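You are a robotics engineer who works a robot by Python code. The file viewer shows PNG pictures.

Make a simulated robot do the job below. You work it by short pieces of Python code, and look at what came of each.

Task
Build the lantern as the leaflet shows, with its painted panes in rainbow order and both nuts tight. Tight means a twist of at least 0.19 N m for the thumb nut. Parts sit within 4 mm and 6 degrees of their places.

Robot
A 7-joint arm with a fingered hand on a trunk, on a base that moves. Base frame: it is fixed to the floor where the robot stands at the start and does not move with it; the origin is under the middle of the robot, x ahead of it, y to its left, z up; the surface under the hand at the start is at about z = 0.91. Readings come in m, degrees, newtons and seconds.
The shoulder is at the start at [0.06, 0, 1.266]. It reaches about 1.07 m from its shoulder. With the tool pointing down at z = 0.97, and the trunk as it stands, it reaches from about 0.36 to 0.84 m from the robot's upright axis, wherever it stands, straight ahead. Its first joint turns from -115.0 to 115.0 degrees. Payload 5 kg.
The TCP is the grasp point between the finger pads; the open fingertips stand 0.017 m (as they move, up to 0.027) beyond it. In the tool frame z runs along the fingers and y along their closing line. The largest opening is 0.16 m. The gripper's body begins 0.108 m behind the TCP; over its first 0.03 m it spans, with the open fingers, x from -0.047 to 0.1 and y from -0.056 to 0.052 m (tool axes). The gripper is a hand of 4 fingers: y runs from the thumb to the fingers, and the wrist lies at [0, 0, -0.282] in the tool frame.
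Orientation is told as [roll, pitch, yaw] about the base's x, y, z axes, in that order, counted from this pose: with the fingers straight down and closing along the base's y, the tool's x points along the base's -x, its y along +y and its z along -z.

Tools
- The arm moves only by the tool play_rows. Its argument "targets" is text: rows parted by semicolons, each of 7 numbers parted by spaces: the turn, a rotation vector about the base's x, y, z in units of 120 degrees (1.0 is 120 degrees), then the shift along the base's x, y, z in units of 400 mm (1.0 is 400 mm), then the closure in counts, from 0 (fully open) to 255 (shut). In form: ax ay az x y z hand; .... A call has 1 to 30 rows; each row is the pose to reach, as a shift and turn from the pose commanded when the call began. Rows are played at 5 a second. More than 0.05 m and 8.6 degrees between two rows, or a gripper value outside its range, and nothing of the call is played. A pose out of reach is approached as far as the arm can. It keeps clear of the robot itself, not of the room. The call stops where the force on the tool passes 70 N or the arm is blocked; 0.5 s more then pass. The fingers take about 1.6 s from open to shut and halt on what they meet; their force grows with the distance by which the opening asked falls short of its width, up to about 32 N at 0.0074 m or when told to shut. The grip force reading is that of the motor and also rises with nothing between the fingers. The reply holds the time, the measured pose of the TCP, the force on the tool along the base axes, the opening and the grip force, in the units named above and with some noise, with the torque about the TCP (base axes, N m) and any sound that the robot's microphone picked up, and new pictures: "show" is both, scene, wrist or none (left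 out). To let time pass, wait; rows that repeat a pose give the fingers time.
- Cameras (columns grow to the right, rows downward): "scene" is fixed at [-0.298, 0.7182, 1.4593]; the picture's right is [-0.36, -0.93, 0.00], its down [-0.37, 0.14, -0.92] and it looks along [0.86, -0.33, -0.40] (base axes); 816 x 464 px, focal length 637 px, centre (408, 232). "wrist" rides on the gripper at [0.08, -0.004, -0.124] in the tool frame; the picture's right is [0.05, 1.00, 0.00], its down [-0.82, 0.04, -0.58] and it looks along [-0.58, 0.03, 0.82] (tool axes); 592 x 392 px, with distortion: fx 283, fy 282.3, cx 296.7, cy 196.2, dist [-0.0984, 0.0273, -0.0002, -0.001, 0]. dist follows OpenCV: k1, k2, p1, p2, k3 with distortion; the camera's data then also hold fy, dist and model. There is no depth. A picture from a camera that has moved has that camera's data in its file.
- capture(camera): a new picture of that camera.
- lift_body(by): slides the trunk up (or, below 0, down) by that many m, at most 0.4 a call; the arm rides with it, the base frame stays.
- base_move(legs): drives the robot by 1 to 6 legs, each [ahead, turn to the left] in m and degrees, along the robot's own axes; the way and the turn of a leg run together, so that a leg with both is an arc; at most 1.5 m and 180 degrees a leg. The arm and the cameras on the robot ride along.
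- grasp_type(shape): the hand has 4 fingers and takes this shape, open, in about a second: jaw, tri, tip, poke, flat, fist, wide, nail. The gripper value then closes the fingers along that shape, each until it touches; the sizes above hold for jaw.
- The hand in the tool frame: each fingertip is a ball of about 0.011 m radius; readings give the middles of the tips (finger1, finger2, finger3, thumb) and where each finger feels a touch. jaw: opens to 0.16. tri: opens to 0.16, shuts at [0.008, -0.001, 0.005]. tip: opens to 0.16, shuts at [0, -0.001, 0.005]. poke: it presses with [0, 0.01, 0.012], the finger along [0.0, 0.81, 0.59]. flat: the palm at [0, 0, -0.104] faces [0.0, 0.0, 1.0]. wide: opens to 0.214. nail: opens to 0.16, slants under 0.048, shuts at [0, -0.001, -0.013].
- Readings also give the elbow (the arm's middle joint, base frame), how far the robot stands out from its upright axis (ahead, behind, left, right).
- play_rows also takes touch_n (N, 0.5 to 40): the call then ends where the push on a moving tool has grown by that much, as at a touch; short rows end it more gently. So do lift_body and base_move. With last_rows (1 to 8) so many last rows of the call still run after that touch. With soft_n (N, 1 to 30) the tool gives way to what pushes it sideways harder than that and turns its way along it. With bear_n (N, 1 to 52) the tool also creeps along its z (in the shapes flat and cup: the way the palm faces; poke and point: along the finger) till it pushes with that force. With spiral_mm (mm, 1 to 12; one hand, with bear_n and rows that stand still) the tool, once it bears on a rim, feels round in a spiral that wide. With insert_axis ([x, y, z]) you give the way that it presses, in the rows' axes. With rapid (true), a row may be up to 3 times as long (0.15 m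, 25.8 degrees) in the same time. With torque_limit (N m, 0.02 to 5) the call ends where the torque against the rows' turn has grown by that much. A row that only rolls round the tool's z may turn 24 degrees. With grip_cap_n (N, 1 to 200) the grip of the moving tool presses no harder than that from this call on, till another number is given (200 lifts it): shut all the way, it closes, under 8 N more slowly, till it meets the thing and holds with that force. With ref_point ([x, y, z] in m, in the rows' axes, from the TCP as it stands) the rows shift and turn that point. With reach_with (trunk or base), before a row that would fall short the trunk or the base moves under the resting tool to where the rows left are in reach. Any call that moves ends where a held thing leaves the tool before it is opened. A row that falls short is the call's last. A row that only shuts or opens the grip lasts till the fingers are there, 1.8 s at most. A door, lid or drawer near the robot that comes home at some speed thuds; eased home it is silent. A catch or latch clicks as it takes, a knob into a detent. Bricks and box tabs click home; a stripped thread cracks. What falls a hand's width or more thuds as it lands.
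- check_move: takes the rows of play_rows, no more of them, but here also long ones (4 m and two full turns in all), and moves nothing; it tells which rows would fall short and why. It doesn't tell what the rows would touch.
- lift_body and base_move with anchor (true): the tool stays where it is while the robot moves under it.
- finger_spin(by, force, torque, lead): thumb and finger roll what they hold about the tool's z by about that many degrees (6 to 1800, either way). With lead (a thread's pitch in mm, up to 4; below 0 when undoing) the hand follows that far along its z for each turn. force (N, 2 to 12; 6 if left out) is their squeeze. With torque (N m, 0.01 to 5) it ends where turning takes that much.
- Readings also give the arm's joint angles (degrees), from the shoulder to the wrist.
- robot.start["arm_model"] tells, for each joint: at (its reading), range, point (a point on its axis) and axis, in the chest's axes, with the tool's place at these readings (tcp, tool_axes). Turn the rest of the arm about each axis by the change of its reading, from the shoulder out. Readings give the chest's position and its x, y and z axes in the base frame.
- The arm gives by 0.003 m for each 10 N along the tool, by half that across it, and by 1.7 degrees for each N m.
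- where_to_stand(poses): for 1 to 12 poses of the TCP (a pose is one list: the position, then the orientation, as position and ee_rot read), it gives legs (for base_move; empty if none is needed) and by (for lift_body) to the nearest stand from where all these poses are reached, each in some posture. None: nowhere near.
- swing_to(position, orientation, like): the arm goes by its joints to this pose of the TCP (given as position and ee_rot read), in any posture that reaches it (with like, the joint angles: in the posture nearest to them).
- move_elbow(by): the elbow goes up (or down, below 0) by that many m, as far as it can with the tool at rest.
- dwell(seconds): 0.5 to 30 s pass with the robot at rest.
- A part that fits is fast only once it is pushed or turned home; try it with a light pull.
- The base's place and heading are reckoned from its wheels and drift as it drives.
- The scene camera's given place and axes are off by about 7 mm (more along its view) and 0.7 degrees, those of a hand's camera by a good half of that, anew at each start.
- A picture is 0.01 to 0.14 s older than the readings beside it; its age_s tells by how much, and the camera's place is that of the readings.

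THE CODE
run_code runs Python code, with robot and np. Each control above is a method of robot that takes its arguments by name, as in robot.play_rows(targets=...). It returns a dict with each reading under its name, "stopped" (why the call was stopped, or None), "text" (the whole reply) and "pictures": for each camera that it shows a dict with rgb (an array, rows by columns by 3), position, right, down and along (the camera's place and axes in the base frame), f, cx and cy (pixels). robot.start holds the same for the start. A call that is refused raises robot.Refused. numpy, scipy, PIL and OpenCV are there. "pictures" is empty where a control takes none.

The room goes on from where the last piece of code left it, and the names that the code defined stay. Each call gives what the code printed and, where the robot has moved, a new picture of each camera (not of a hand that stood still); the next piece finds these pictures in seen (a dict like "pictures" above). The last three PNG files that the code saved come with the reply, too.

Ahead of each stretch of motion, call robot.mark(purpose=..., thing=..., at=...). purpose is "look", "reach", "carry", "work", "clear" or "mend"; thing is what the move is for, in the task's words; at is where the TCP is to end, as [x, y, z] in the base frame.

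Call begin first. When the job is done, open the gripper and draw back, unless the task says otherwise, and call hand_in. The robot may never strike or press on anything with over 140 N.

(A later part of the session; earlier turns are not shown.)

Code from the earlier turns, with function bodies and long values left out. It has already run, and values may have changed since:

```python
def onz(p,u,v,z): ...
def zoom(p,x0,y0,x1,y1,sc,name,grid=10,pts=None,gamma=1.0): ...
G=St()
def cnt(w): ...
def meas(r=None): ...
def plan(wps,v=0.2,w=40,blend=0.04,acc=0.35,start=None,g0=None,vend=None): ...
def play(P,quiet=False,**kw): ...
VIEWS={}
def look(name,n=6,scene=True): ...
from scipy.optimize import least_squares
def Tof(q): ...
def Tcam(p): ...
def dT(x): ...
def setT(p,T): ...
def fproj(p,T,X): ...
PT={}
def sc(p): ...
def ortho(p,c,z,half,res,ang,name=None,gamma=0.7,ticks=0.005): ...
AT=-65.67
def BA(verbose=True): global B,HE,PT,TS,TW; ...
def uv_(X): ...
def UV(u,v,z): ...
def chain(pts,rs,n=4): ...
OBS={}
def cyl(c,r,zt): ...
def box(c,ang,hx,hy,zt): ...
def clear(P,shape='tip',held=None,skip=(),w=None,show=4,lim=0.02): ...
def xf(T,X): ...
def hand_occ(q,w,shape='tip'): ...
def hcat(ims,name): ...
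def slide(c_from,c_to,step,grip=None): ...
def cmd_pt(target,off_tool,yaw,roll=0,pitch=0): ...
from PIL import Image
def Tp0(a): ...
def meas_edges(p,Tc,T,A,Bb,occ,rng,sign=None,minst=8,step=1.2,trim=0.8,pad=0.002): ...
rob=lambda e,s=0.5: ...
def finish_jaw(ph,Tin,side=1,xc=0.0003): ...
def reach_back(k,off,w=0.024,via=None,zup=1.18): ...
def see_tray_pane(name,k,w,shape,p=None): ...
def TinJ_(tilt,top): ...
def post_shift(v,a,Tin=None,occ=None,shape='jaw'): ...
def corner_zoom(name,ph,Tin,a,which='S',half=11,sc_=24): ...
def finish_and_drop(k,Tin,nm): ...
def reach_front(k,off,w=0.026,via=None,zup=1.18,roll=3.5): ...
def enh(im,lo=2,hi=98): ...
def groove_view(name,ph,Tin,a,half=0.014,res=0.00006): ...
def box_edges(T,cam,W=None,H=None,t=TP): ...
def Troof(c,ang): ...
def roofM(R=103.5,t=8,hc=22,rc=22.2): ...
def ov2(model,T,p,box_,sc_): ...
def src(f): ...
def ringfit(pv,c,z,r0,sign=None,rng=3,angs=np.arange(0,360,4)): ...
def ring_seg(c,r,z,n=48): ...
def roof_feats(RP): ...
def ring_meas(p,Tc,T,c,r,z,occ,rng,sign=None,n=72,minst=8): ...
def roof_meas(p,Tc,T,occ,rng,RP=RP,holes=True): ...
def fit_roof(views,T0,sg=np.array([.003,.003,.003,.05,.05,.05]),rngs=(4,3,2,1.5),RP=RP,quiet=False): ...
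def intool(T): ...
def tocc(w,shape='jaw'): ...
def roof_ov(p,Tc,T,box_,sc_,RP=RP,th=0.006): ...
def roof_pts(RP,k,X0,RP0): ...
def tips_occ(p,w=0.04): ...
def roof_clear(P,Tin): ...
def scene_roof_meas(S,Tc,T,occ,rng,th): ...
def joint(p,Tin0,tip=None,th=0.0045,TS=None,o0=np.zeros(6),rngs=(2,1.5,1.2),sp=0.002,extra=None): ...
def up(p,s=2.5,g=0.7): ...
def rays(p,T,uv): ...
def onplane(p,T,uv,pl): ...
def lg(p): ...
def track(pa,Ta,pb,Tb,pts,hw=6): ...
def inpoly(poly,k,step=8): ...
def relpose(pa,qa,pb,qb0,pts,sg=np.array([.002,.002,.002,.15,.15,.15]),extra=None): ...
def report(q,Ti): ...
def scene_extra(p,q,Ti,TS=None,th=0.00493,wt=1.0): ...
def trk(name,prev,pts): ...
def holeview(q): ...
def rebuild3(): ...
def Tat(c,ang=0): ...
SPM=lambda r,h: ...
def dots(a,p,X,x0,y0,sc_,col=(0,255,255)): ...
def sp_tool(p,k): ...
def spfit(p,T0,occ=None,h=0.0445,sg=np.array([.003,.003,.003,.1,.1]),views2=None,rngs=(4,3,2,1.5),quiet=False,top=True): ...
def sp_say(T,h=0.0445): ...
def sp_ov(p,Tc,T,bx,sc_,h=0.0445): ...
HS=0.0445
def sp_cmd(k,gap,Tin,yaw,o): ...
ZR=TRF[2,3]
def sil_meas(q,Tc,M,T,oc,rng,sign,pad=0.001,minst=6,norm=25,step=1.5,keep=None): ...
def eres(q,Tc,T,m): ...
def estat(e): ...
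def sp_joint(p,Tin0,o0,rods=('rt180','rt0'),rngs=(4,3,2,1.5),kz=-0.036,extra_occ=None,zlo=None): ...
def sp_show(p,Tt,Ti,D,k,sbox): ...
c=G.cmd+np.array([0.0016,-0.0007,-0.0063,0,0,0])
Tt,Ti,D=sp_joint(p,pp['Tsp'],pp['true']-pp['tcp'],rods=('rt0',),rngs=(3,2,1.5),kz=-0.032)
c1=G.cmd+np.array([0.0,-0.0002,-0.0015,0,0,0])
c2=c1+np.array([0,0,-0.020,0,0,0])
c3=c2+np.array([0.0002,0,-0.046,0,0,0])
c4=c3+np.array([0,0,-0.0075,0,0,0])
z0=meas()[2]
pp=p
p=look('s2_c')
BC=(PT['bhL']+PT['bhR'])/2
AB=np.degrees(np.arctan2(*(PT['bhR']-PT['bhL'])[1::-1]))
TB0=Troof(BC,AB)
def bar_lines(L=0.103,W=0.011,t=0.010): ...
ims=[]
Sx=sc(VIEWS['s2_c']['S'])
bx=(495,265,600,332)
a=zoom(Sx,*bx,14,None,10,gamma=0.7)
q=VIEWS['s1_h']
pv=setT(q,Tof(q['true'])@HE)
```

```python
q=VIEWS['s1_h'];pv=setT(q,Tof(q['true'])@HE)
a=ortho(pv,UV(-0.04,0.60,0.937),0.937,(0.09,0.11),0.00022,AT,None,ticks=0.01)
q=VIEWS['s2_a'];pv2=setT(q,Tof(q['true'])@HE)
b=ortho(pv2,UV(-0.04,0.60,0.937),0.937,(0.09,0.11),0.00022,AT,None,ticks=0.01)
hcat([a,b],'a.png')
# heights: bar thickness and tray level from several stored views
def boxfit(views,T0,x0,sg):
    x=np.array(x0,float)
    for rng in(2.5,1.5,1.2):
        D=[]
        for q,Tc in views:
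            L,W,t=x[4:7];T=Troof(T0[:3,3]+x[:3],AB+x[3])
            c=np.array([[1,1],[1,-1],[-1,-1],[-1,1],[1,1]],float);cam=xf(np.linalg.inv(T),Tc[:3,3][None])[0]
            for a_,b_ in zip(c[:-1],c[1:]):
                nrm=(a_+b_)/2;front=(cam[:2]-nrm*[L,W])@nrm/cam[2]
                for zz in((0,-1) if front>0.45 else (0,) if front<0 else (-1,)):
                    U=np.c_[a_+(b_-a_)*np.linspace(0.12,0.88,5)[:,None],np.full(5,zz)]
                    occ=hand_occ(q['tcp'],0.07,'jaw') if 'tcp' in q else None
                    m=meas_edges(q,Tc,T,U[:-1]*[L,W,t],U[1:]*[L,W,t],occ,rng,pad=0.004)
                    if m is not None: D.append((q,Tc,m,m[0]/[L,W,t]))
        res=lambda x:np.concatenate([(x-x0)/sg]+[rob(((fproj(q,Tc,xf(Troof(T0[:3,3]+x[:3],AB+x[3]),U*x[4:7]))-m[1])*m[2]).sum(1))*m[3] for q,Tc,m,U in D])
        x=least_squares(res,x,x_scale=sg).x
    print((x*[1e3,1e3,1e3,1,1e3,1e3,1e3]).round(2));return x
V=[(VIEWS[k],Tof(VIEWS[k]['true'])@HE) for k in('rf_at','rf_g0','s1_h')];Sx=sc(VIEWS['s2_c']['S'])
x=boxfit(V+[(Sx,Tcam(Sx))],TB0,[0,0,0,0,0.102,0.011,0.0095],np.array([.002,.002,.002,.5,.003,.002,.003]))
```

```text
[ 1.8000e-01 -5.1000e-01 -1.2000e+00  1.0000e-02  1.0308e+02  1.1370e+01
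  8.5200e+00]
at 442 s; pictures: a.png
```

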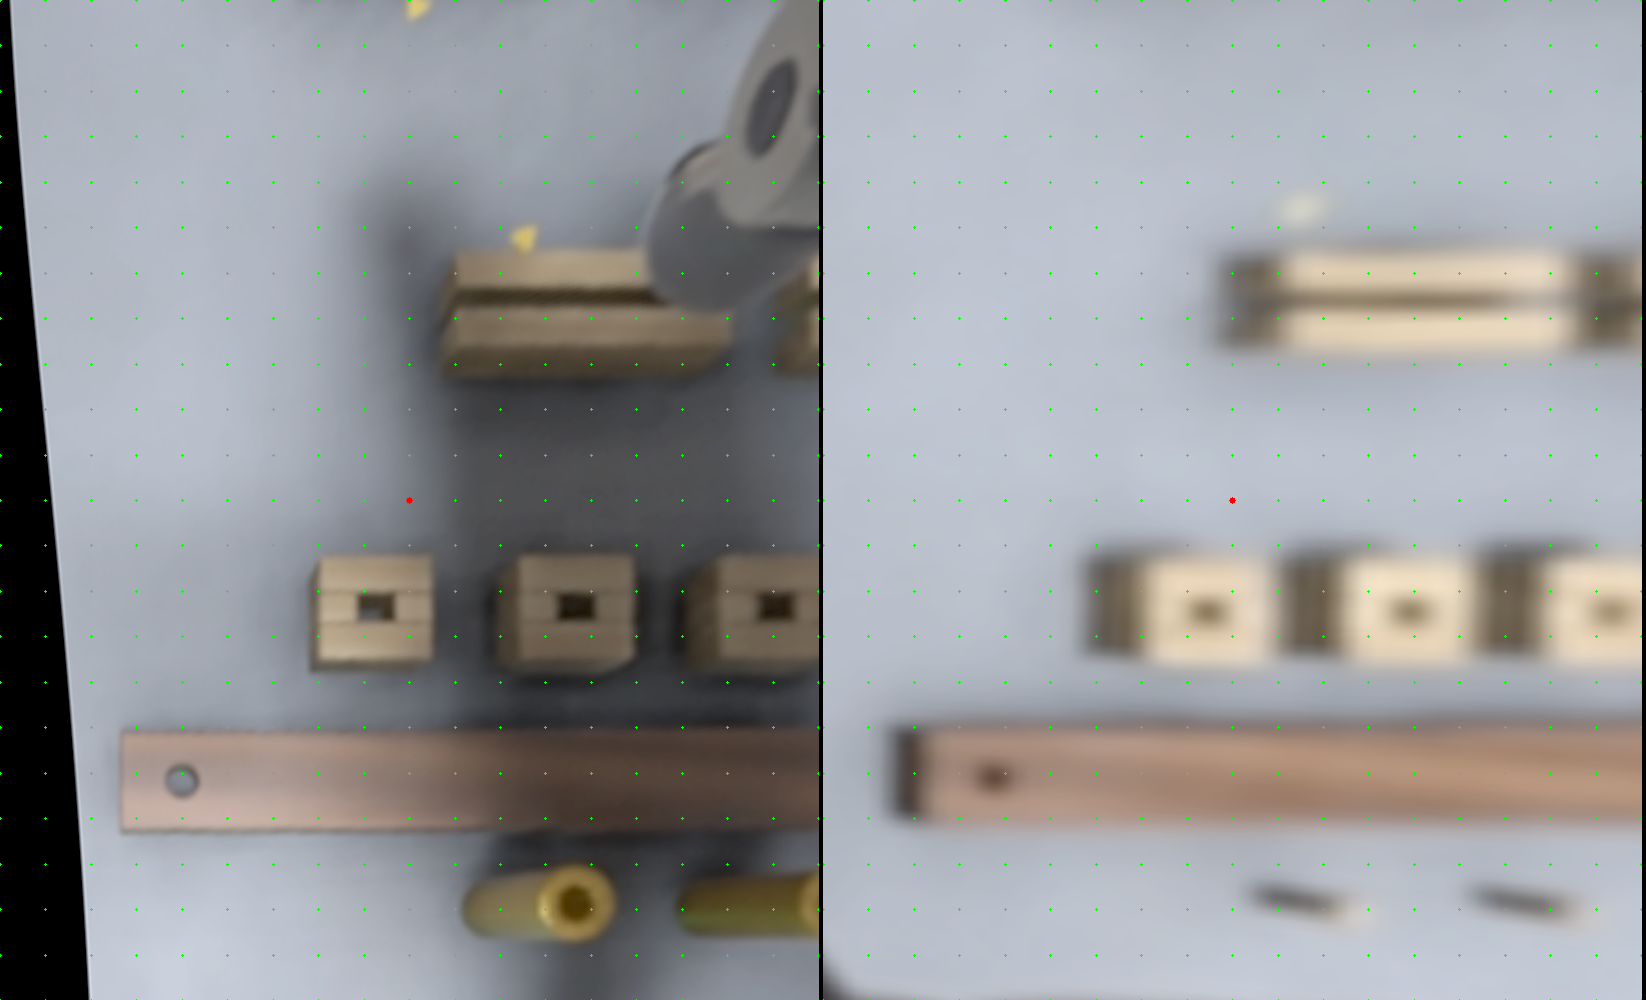

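```python
ZT2=0.9235;BT=0.008
TB0=Troof(BC+x[:3],AB);BL,BW=0.103,0.011
OBS['spR']=cyl(PT['rt0'],0.007,ZR+HS)
for i,u in enumerate((-0.033,-0.078,-0.122,-0.167,-0.211,-0.256)): OBS['blk%d'%i]=box(UV(u,0.577,0),AT,0.0128,0.012,0.938)
OBS['hold0']=box(UV(-0.081,0.645,0),AT,0.031,0.011,0.938);OBS['hold1']=box(UV(-0.158,0.645,0),AT,0.031,0.011,0.938);OBS['hold2']=box(UV(-0.235,0.645,0),AT,0.031,0.011,0.938)
OBS['bar']=box(TB0[:3,3],AB,BL,BW,0.932)
robot.mark(purpose='clear',thing='spacer',at=[float(G.cmd[0]),float(G.cmd[1]),1.18])
r=robot.grasp_type(shape='nail');G.last=r;G.grip=0;print(r['fingertips'],r['force'])
Pb=xf(TB0,np.array([[-0.0765,0,0]]))[0];print(uv_(Pb))
robot.mark(purpose='reach',thing='handle bar',at=[float(Pb[0]),float(Pb[1]),0.935])
o_t=np.array([0.0012,-0.001,0.0,-0.1,0.1,0.0]);G.o=o_t
c=cmd_pt([Pb[0],Pb[1],0.958],[0,-0.001,0],AB)
W=[np.r_[G.cmd[:2],1.18,G.cmd[3:],cnt(0.12)],np.r_[0.455,0.36,1.15,c[3:],cnt(0.05)],np.r_[c[:2],1.03,c[3:],cnt(0.034)],np.r_[c,cnt(0.034)]]
P=plan(W,v=0.2,w=40,acc=0.3,blend=[0.018,0.08,0.04]);clear(P,'tip',show=8,lim=0.03);print(len(P))
r=play(P)
p=look('b_h')
hcat([zoom(p,200,110,420,270,5,None,10,gamma=0.7),zoom(p['S'],455,250,585,340,8,None,10,gamma=0.7)],'a.png')
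```

```text
[[0.0303, 0.1231, -0.0139], [0.0006, 0.0851, 0.0079], [-0.0301, 0.1207, -0.0122], [-0.0004, -0.0876, 0.0073]] [0.3, 0.0, -0.1]
[-0.004  0.539  0.932]
clear(18 rows): ['f2-blk0 11.5@17', 'f2-bar 15.5@17', 'thumb-bar 16.8@17', 'f3-hold0 17.4@17', 'f2-counter 20.4@17', 'thumb-counter 21.3@17', 'thumb-roof 25.3@0', 'f1-counter 28.5@17']
18
time 447.1 | position [0.4924, 0.2207, 0.9557] | ee_rot [0.3, 0.2, -65.6] | force [-0.4, -0.5, -0.4] | torque [0.0, -0.02, 0.02] | grip_width 0.0342 | finger_force 0.0 | stop None
    fingertips: [[0.0301, 0.1219, -0.0122], [-0.0006, 0.0271, -0.0119], [-0.0306, 0.1223, -0.0116], [0.0002, -0.0298, -0.014]]
    joint angles: [32.0, 27.1, 9.7, 132.3, -17.7, 24.5, -6.8]
    joints allow a turn about the tool's z of: [290.0, -200.0]
    meas-cmd [-0.26  0.84 -2.3   0.2   0.3  -0.1 ]
at 447 s; pictures: scene, wrist
```

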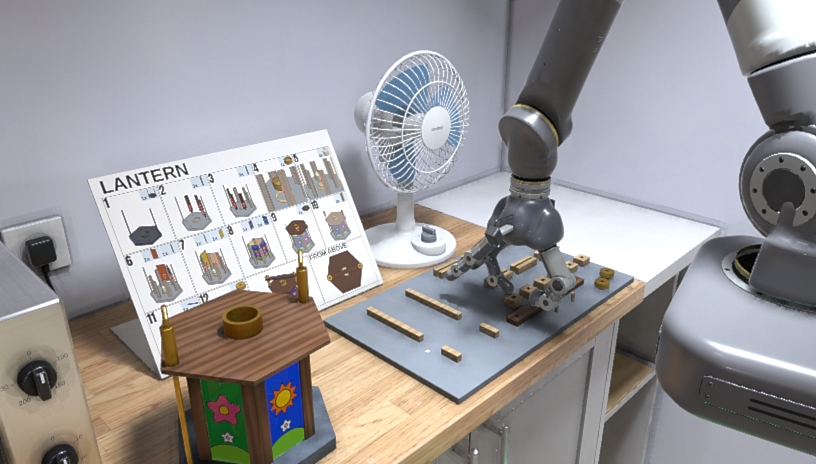

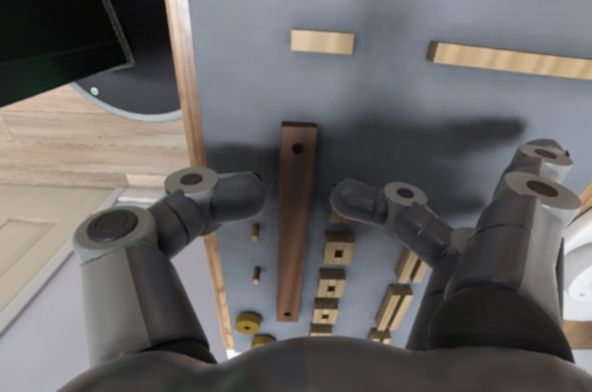

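```python
p=VIEWS['b_h']
zoom(p,160,110,440,250,5.5,'a.png',10,gamma=0.6);zoom(p['S'],425,235,595,335,9,'b.png',10,gamma=0.7)
```

```text
at 447 s; pictures: a.png, b.png
```

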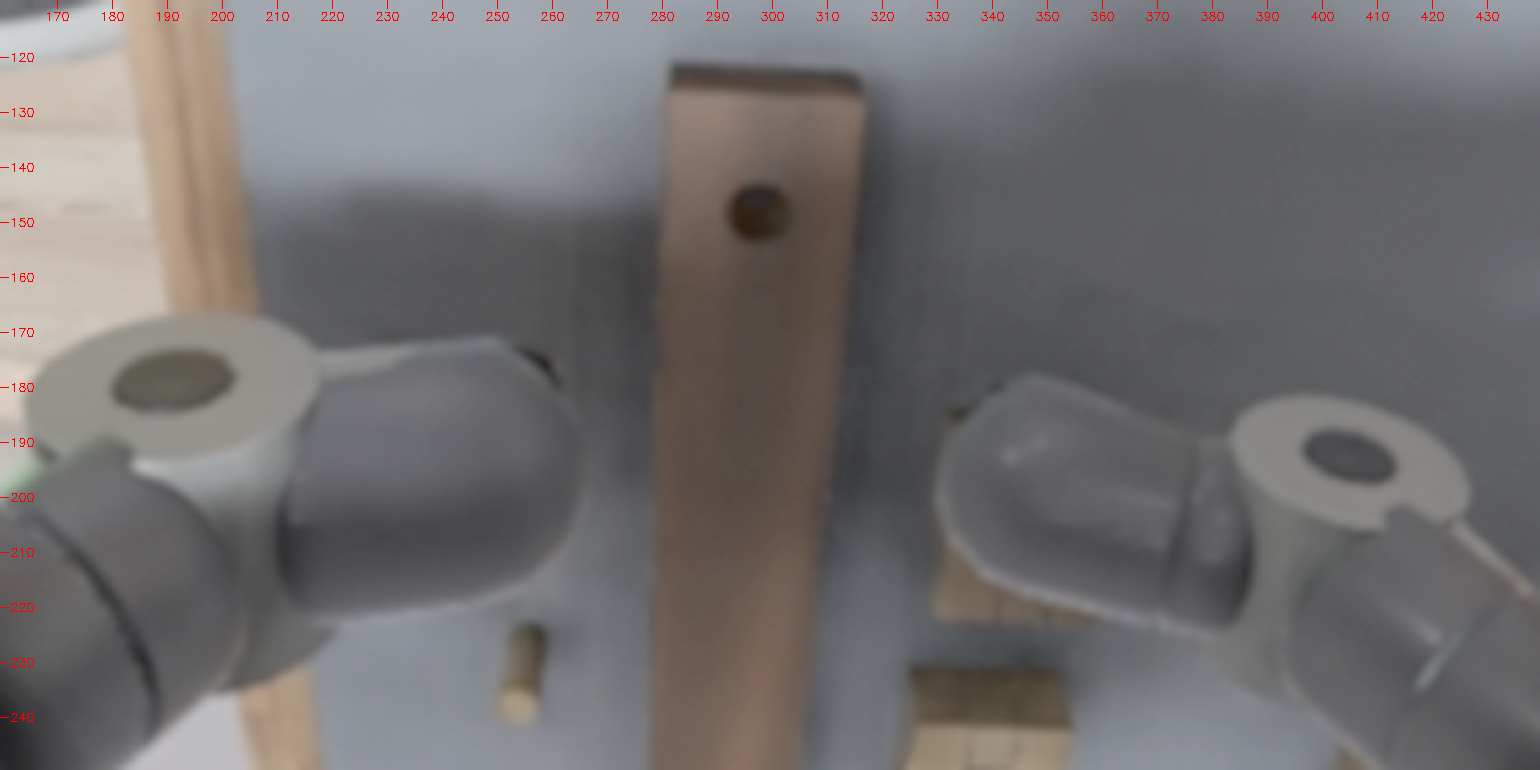

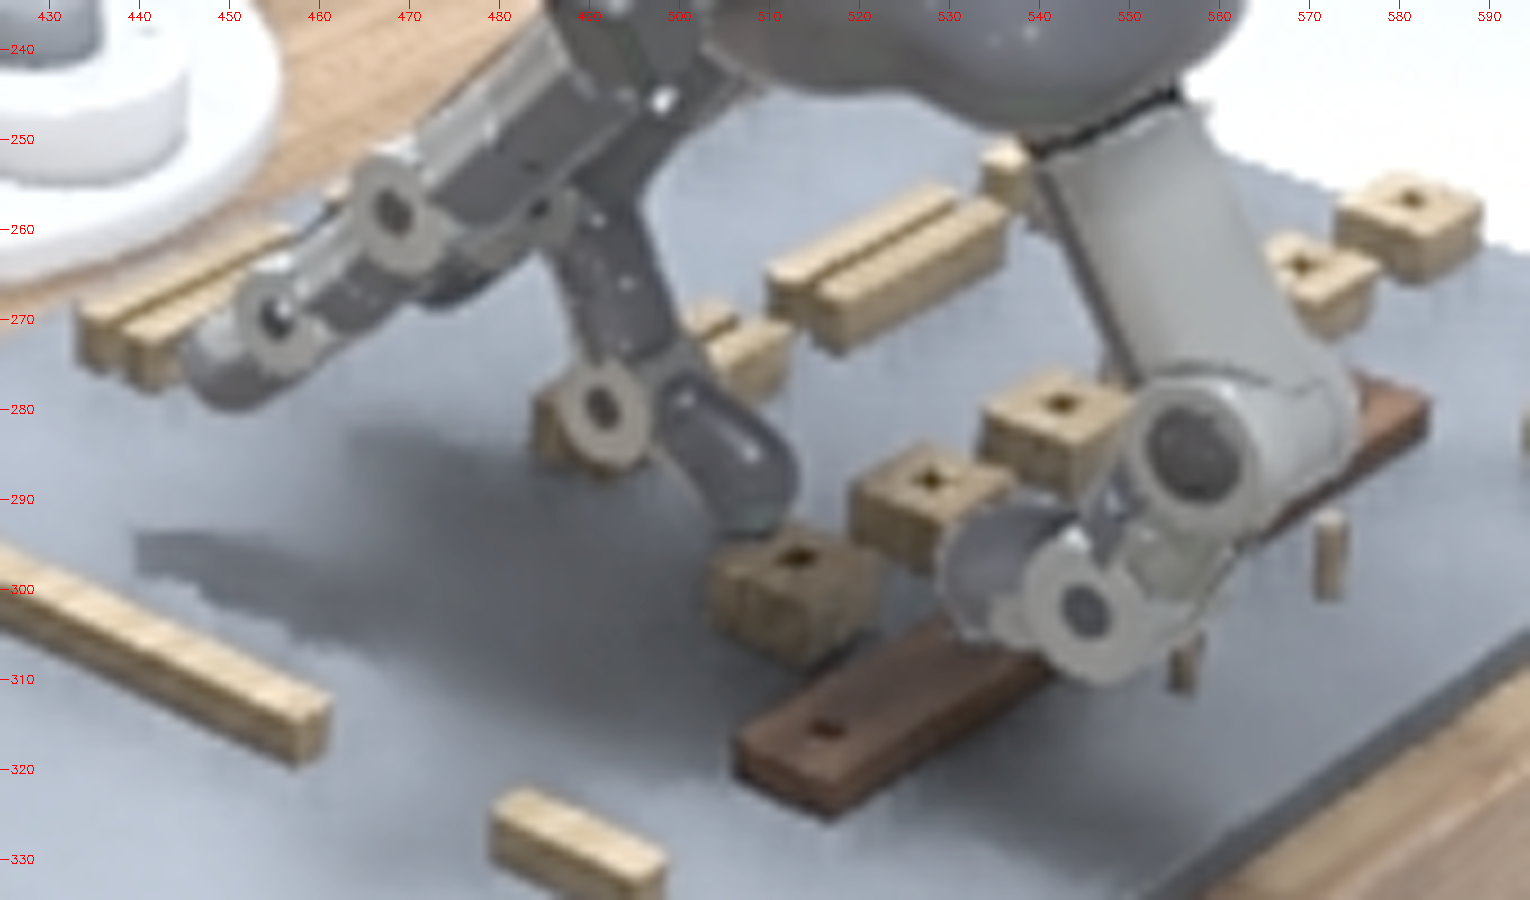

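```python
p=look('b_h',16,scene=False);pv=setT(p,HE)
for z in(-0.005,-0.003,-0.001):
    print(z,[(onz(pv,u,v,z)*1e3).round(1).tolist() for u,v in((259,174.5),(261.5,180),(341,179.5),(338,182))])
hcat([enh(zoom(p,235,160,280,215,14,None,5),1,99.5),enh(zoom(p,320,165,365,220,14,None,5),1,99.5)],'a.png')
def bar_meas(q,Tc,T,occ,rng,holes=True,L=BL,W=BW,t=BT,minst=8):
    D={};c=np.array([[1,1],[1,-1],[-1,-1],[-1,1],[1,1]],float);cam=xf(np.linalg.inv(T),Tc[:3,3][None])[0]
    for i,(a_,b_) in enumerate(zip(c[:-1],c[1:])):
        nrm=(a_+b_)/2;d=cam-np.r_[nrm*[L,W],0];front=d[:2]@nrm/np.linalg.norm(d)*t*q['f']/np.linalg.norm(d)
        for zz in((0,-1) if front>3 else (0,) if front<0.3 else (-1,)):
            U=np.c_[a_+(b_-a_)*np.linspace(0.1 if i%2==0 else 0.02,0.9 if i%2==0 else 0.98,3 if i%2==0 else 13)[:,None]];U=np.c_[U,np.full(len(U),zz)]*[L,W,t]
            for j in range(len(U)-1):
                m=meas_edges(q,Tc,T,U[j:j+1],U[j+1:j+2],occ,rng,pad=0.003,minst=minst,trim=0)
                if m is not None: k='%s%d'%('tb'[-zz],i);D[k]=m if k not in D else tuple(np.concatenate([a,b]) for a,b in zip(D[k],m))
    if holes:
        for k,s in(('h0',1),('h1',-1)):
            m=ring_meas(q,Tc,T,(s*0.089,0),0.0036,0,occ,min(rng,2),sign=np.ones(3)/1.73,n=24,minst=5)
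            if m is not None: D[k]=m
    return D
def nail_occ(p):
    t=np.array(p['tips']);l=[]
    l+=chain([tuple(t[3]),tuple(t[3]+[0,-0.027,0.001]),(0,-0.068,-0.05),(0,-0.036,-0.11)],[0.0115,0.014,0.017,0.018])
    l+=chain([tuple(t[1]),tuple(t[1]+[0,0.028,-0.005]),(0,0.075,-0.055),(0,0.035,-0.11)],[0.011,0.013,0.014,0.014])
    o=tocc(0.03,'tip');return np.vstack([o[(o[:,2]<-0.1)|(np.abs(o[:,0])>0.025)],l])
def fit_bar(p,T0,sg=np.array([.003,.003,.002,.004,.004,.02]),rngs=(4,3,2,1.5),quiet=False,occ=None):
    x=np.zeros(6);occ=nail_occ(p) if occ is None else occ
    for rng in rngs:
        D=bar_meas(p,HE,T0@dT(x),occ,rng)
        x=least_squares(lambda x:np.concatenate([x/sg]+[rob(eres(p,HE,T0@dT(x),m))*m[3]/0.7 for m in D.values()]),x,x_scale=sg).x
    T=T0@dT(x)
    if not quiet: print('bar',(x[:3]*1e3).round(2),np.degrees(x[3:]).round(2),{k:estat(eres(p,HE,T,m)) for k,m in D.items()})
    return T
def bar_say(T): print('  left hole',(xf(T,np.array([[-0.089,0,0]]))[0]*1e3).round(2),'right hole',(xf(T,np.array([[0.089,0,0]]))[0]*1e3).round(2),'normal',np.degrees(T[:2,2]).round(2))
def bar_ov(q,Tc,T,bx,sc_):
    a=zoom(q,*bx,sc_,None,10,gamma=0.65);pv=setT(q,Tc);X=np.vstack([bar_lines(BL,BW,BT)]+[ring_seg((s*0.089,0),0.0036,0,12)[0] for s in(1,-1)]);dots(a,pv,xf(T,X),bx[0],bx[1],sc_);return a
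T=fit_bar(p,np.linalg.inv(Tof(p['tcp']))@TB0);bar_say(T);p['Tbar']=T
Image.fromarray(bar_ov(p,HE,T,(240,110,370,335),5)).save('b.png')
print('bar top in world by readings',(Tof(p['tcp'])@T)[:3,3],TB0[:3,3])
```

```text
-0.005 [[7.3, -21.9, -5.0], [3.9, -20.6, -5.0], [6.6, 22.5, -5.0], [4.9, 21.1, -5.0]]
-0.003 [[6.1, -22.1, -3.0], [2.6, -20.8, -3.0], [5.4, 22.9, -3.0], [3.6, 21.5, -3.0]]
-0.001 [[4.9, -22.4, -1.0], [1.4, -21.1, -1.0], [4.2, 23.4, -1.0], [2.4, 21.9, -1.0]]
bar [-0.34 -0.84 -0.03] [-0.02  0.07  0.01] {'t1': (118, 0.01, 0.21), 't2': (24, 0.16, 0.17), 'b2': (22, -0.21, 0.21), 't3': (117, 0.07, 0.17), 'h1': (24, 0.04, 0.17)}
  left hole [10.48 -1.43 23.69] right hole [-167.52   -1.11   23.29] normal [0.13 0.32]
bar top in world by readings [0.52376046 0.14879703 0.93193083] [0.52466637 0.14883182 0.93196378]
at 447 s; pictures: a.png, b.png
```

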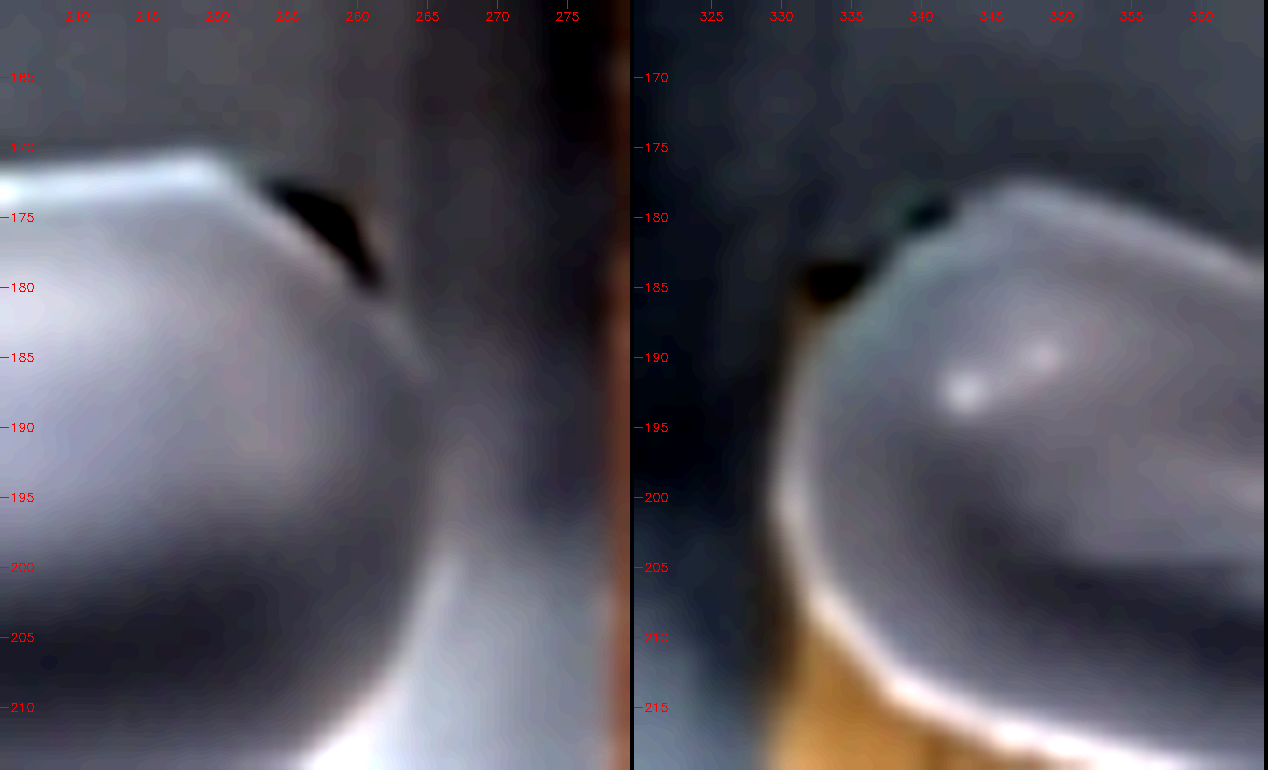

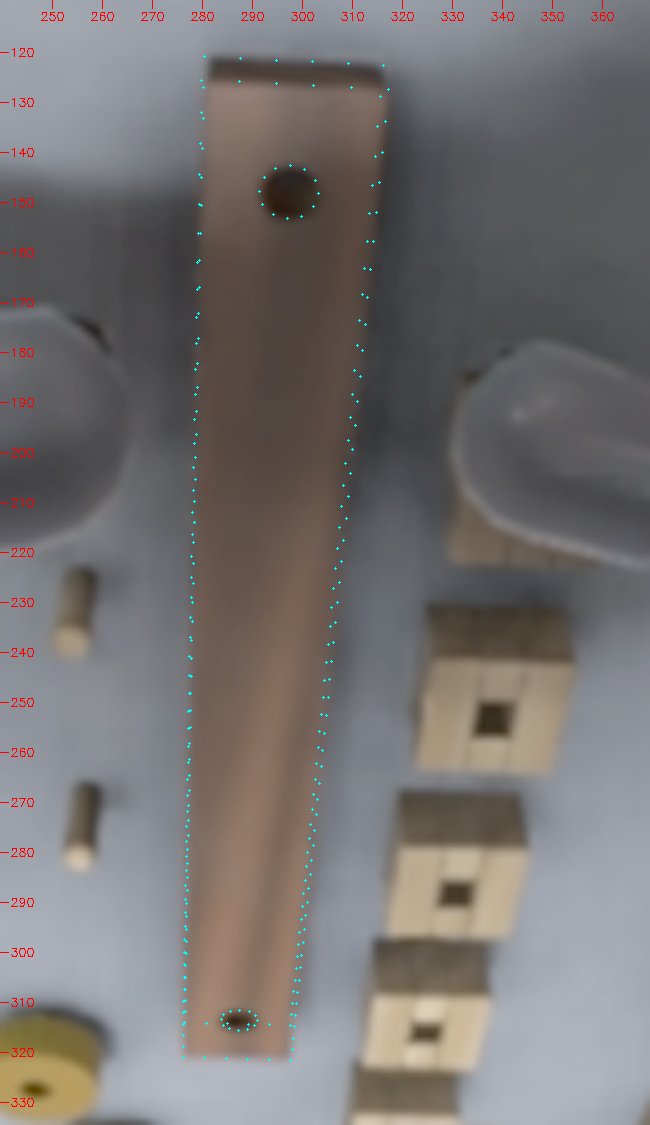

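```python
z0=meas()[2]
c=G.cmd+np.array([0.0003,-0.0006,-0.029,0,0,0])
P=plan([np.r_[c,cnt(0.033)]],v=0.06,acc=0.15)
r=play(P,quiet=True)
r=play(slide(G.cmd,G.cmd+np.array([0,0,-0.008,0,0,0]),0.001),touch_n=3.5)
print('went',(z0-meas()[2])*1e3)
pp=p;p=look('b_at')
T0=np.linalg.inv(Tof(p['tcp']))@Tof(pp['tcp'])@pp['Tbar']
T=fit_bar(p,T0);bar_say(T);p['Tbar']=T
hcat([bar_ov(p,HE,T,(190,110,400,345),4),zoom(p['S'],455,265,575,345,9,None,10,gamma=0.7)],'a.png')
```

```text
time 450.5 | position [0.4934, 0.2211, 0.9209] | ee_rot [0.3, 0.2, -65.6] | force [-0.1, -0.3, -0.2] | torque [0.01, 0.02, -0.06] | grip_width 0.0346 | finger_force 0.0 | stop None
    fingertips: [[0.0301, 0.1219, -0.0122], [0.0005, 0.0276, -0.0122], [-0.0293, 0.1252, -0.0146], [0.0002, -0.0298, -0.014]]
    joint angles: [29.9, 32.5, 7.3, 131.6, -17.9, 18.9, -3.9]
    joints allow a turn about the tool's z of: [270.0, -210.0]
    meas-cmd [ 0.44  1.84 -0.1   0.2   0.3  -0.1 ]
went 34.79999999999994
bar [-1.24  0.7   1.36] [-0.01  0.12  0.1 ] {'t1': (76, 0.05, 0.24), 't2': (30, 0.21, 0.21), 'b2': (28, -0.14, 0.14), 't3': (89, 0.14, 0.26), 'h1': (24, 0.23, 0.36)}
  left hole [ 11.9   -1.77 -12.64] right hole [-166.1    -1.13  -12.69] normal [0.01 0.33]
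at 451 s; pictures: scene, wrist, a.png
```

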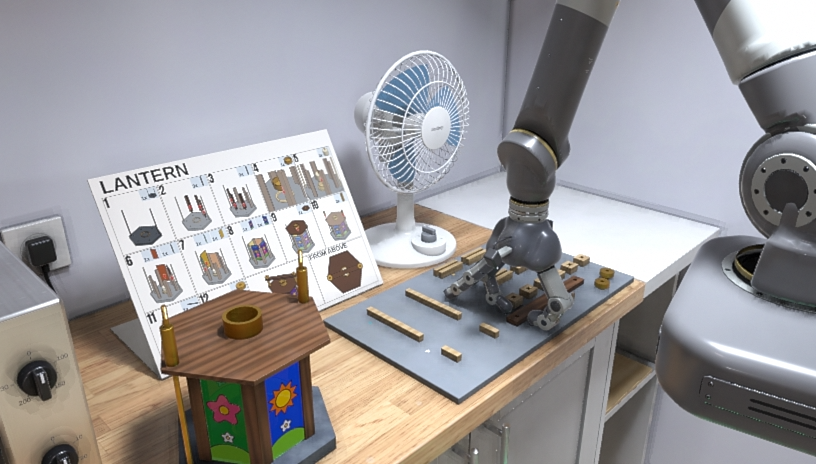

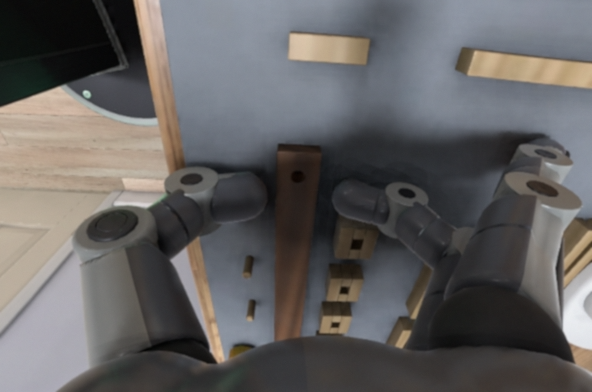

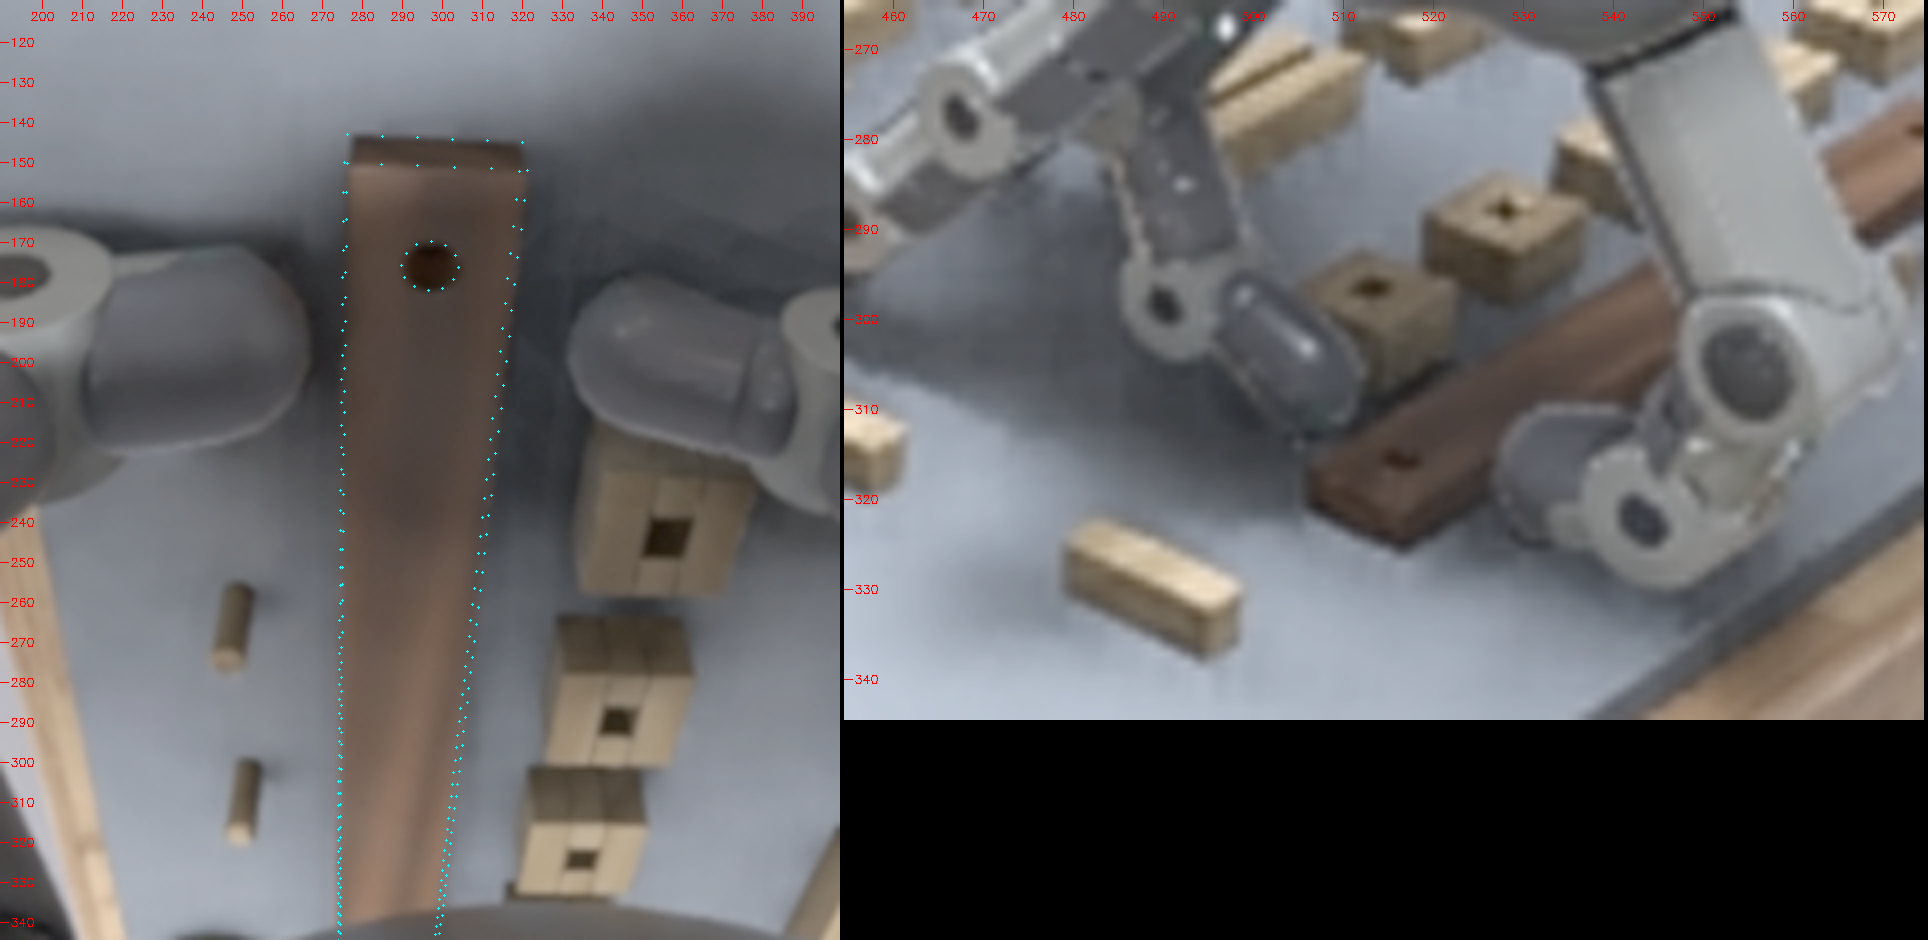

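```python
z0=meas()[2]
r=play([np.r_[G.cmd,G.grip]]*3,bear_n=3.5);print(r['text'].split('\n')[-1]);G.cmd=meas()
print('went',(z0-meas()[2])*1e3)
p=look('b_at2',4,scene=False)
T=fit_bar(p,T@dT([0,0,z0-meas()[2],0,0,0]));bar_say(T);p['Tbar']=T
```

```text
time 451.4 | position [0.4923, 0.2214, 0.9189] | ee_rot [0.4, 0.2, -65.6] | force [-0.6, -0.2, 4.5] | torque [-0.02, 0.02, 0.0] | grip_width 0.0346 | finger_force 0.1 | stop None
    mean force: [-0.14, 0.24, 1.37]
    fingertips: [[0.0301, 0.1219, -0.0122], [0.0003, 0.0273, -0.0123], [-0.0293, 0.1252, -0.0146], [0.0002, -0.0298, -0.014]]
    touch: [-, [-0.002, 0.0217, -0.0015], -, [0.0003, -0.0303, -0.0021]]
    joint angles: [29.7, 32.7, 7.2, 131.6, -17.8, 18.7, -3.8]
    joints allow a turn about the tool's z of: [270.0, -210.0]
    meas-cmd [-0.66  2.14 -2.1   0.3   0.3  -0.1 ]
chest axes: [[0.8048, 0.5936, 0.0001], [-0.5936, 0.8048, 0.0], [-0.0001, 0.0, 1.0]]
went 2.0000000000000018
bar [-0.14  0.12 -0.41] [-0.02  0.08  0.12] {'t1': (73, 0.11, 0.22), 't2': (30, 0.27, 0.28), 'b2': (28, -0.11, 0.11), 't3': (93, 0.21, 0.27), 'h1': (24, 0.24, 0.37)}
  left hole [ 12.04  -1.83 -14.37] right hole [-165.96   -0.81  -14.15] normal [-0.07  0.35]
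at 451 s; pictures: scene, wrist
```

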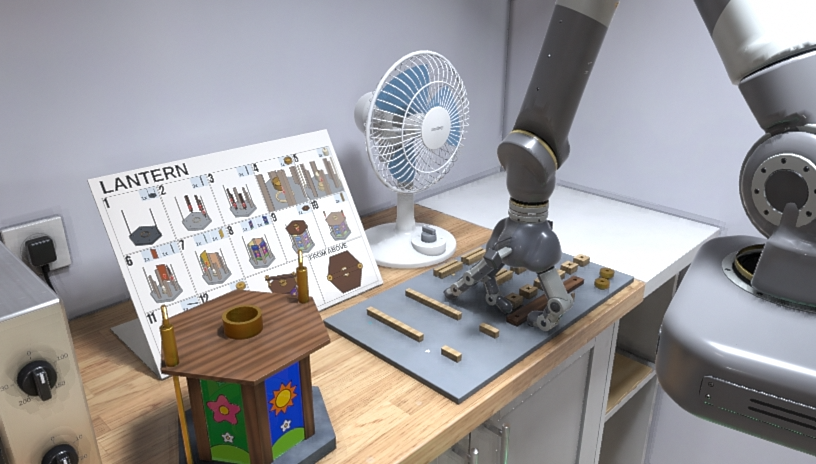

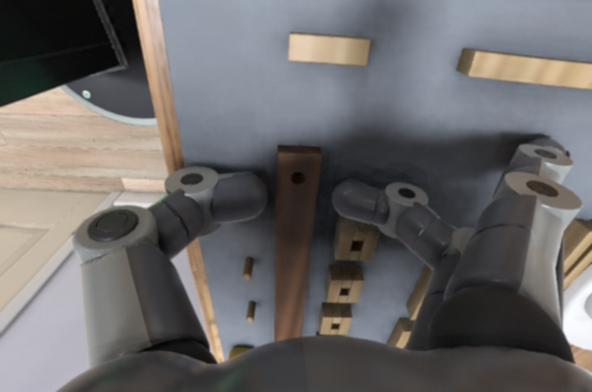

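```python
r=play([np.r_[G.cmd,255]]*2,bear_n=3,grip_cap_n=5);G.cmd=meas()
p=look('b_g',6)
T=fit_bar(p,T);bar_say(T);p['Tbar']=T
hcat([bar_ov(p,HE,T,(220,130,380,260),6),zoom(p['S'],480,285,560,340,11,None,10,gamma=0.7)],'a.png')
```

```text
time 452.3 | position [0.4918, 0.2212, 0.9188] | ee_rot [0.3, 0.2, -65.6] | force [0.1, 0.5, 3.5] | torque [0.02, 0.02, -0.04] | grip_width 0.021 | finger_force 1.4 | stop None
    mean force: [-0.21, -0.53, 3.14]
    fingertips: [[0.0305, 0.1211, -0.0131], [0.0005, 0.019, -0.0119], [-0.0293, 0.1252, -0.0146], [0.0005, -0.0237, -0.0134]]
    touch: [-, [-0.0009, 0.0113, -0.0087], -, [0.0, -0.0213, -0.0039]]
    joint angles: [29.8, 32.7, 7.2, 131.6, -17.9, 18.8, -3.9]
    joints allow a turn about the tool's z of: [270.0, -210.0]
    meas-cmd [-0.5 -0.2 -0.1 -0.1  0.   0. ]
bar [ 0.19  0.43 -0.36] [-0.01  0.09 -0.12] {'t1': (65, 0.07, 0.14), 't2': (30, 0.2, 0.22), 'b2': (28, -0.13, 0.13), 't3': (55, 0.3, 0.31), 'h1': (24, 0.12, 0.31)}
  left hole [ 11.85  -1.21 -14.14] right hole [-166.15   -0.56  -13.66] normal [-0.15  0.36]
at 452 s; pictures: scene, wrist, a.png
```

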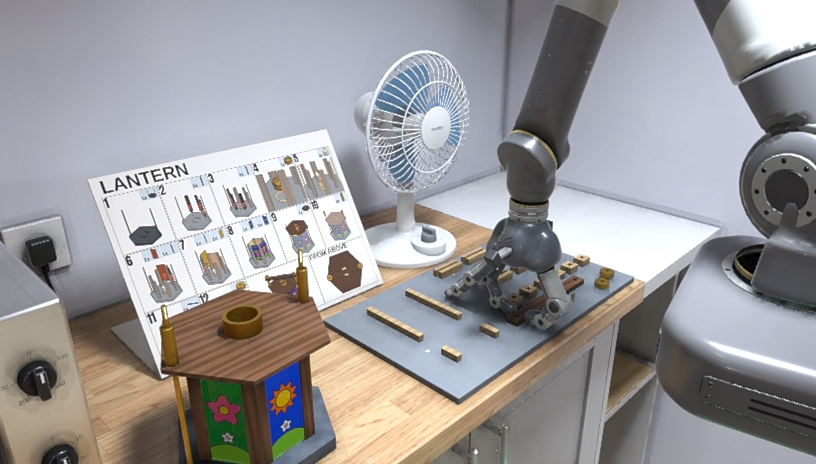

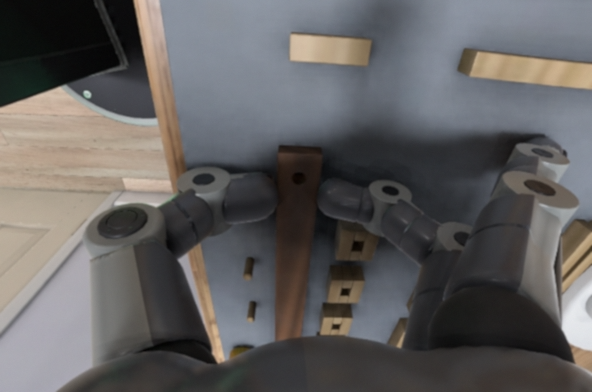

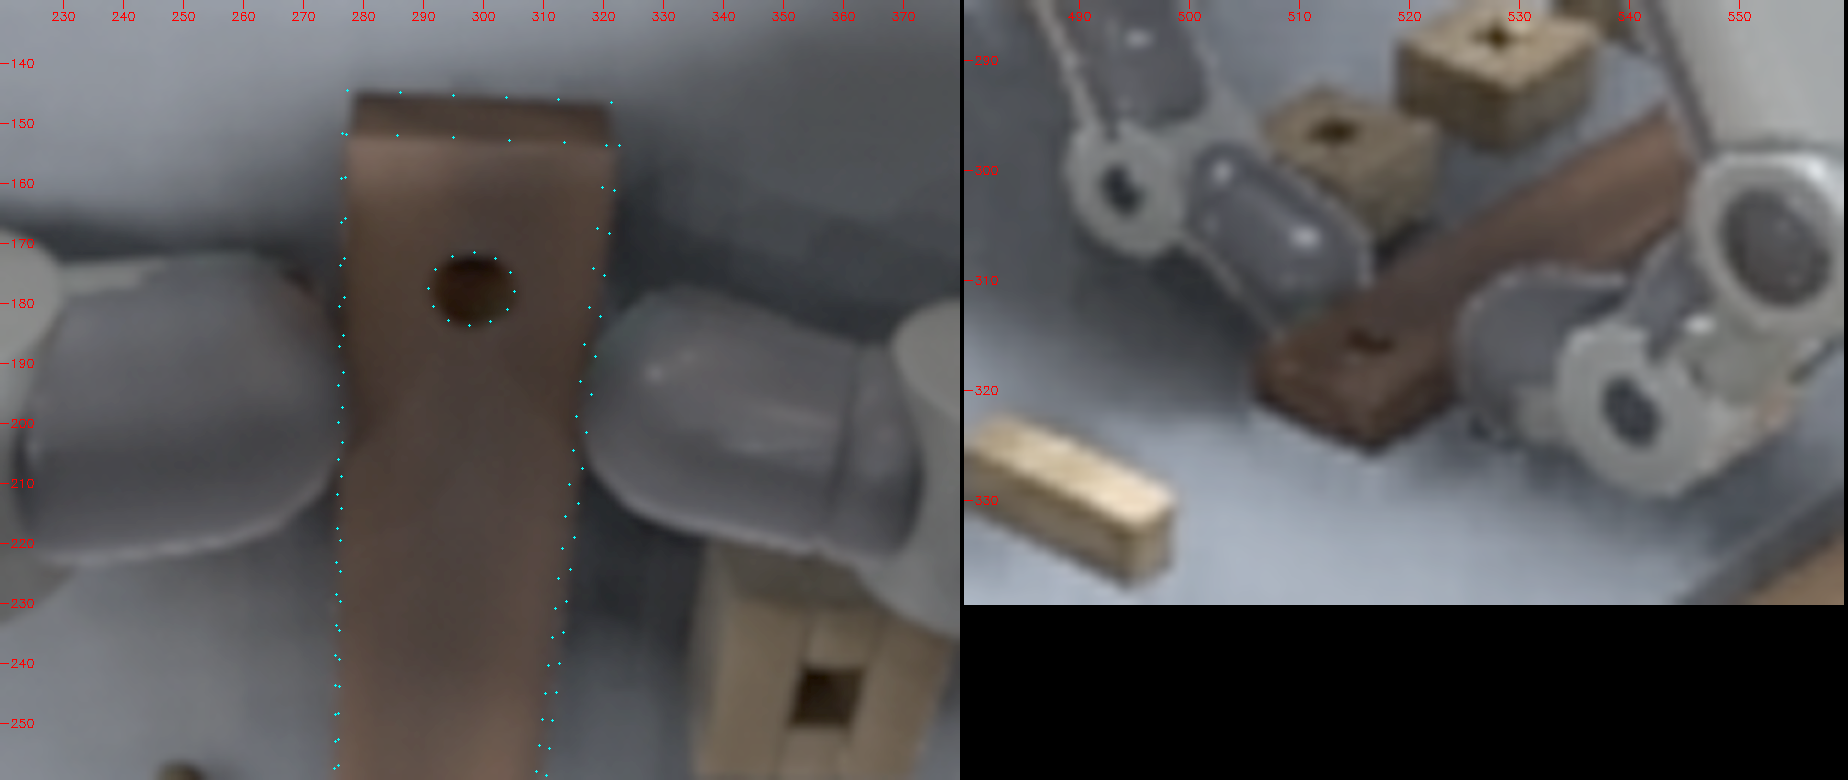

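```python
robot.mark(purpose='carry',thing='handle bar',at=[0.343,0.732,1.11])
c0=G.cmd.copy()
r=play([np.r_[c0,255]]*2+slide(c0,c0+np.array([0,0,0.012,0,0,0]),0.003,255),grip_cap_n=10)
p=look('b_up',6)
def bar_try(p,T0,pitches=np.arange(-1,5.1,0.5)):
    best=None;occ=nail_occ(p)
    for a in pitches:
        Pv=np.eye(4);Pv[:3,3]=[0,0,-0.012];Tr=Pv@dT([0,0,0,0,np.radians(a),0])@np.linalg.inv(Pv)@T0
        D=bar_meas(p,HE,Tr,occ,1.5);sc_=sum((m[3]*np.exp(-eres(p,HE,Tr,m)**2/0.5)).sum() for m in D.values())
        if best is None or sc_>best[0]: best=(sc_,a,Tr)
    print('best pitch',best[1]);return best[2]
T=fit_bar(p,bar_try(p,T),sg=np.array([.002,.002,.002,.05,.05,.02]));bar_say(T);p['Tbar']=T
Sx=sc(p['S']);Tw=Tof(p['tcp'])@T
hcat([bar_ov(p,HE,T,(220,130,380,345),4),bar_ov(Sx,Tcam(Sx),Tw,(490,260,600,335),11)],'a.png')
```

```text
time 454.2 | position [0.4916, 0.2207, 0.9326] | ee_rot [0.5, 0.1, -65.4] | force [1.2, -0.7, 0.8] | torque [0.06, -0.15, 0.01] | grip_width 0.0141 | finger_force 10.1 | stop None
    fingertips: [[0.0304, 0.1026, 0.0008], [0.0003, 0.0156, -0.0121], [-0.0297, 0.1, 0.0026], [0.0, -0.0224, -0.0135]]
    touch: [-, [0.0026, 0.008, -0.0042], [-0.0306, 0.0997, 0.0113], [0.0, -0.0142, -0.0028]]
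    joint angles: [30.4, 30.6, 7.9, 132.2, -17.7, 20.0, -4.6]
    joints allow a turn about the tool's z of: [270.0, -200.0]
    meas-cmd [-0.2 -0.5  1.8  0.2 -0.1  0.2]
best pitch -1.0
bar [ 0.68 -0.92 -1.67] [-0.17  0.14  0.39] {'t1': (65, 0.02, 0.13), 't2': (17, -0.06, 0.42), 'b2': (8, 1.52, 1.52), 't3': (49, 0.27, 0.51), 'h1': (12, -0.24, 1.14)}
  left hole [ 11.18  -2.74 -12.5 ] right hole [-166.8    -0.89  -14.68] normal [0.71 0.53]
at 454 s; pictures: scene, wrist, a.png
```

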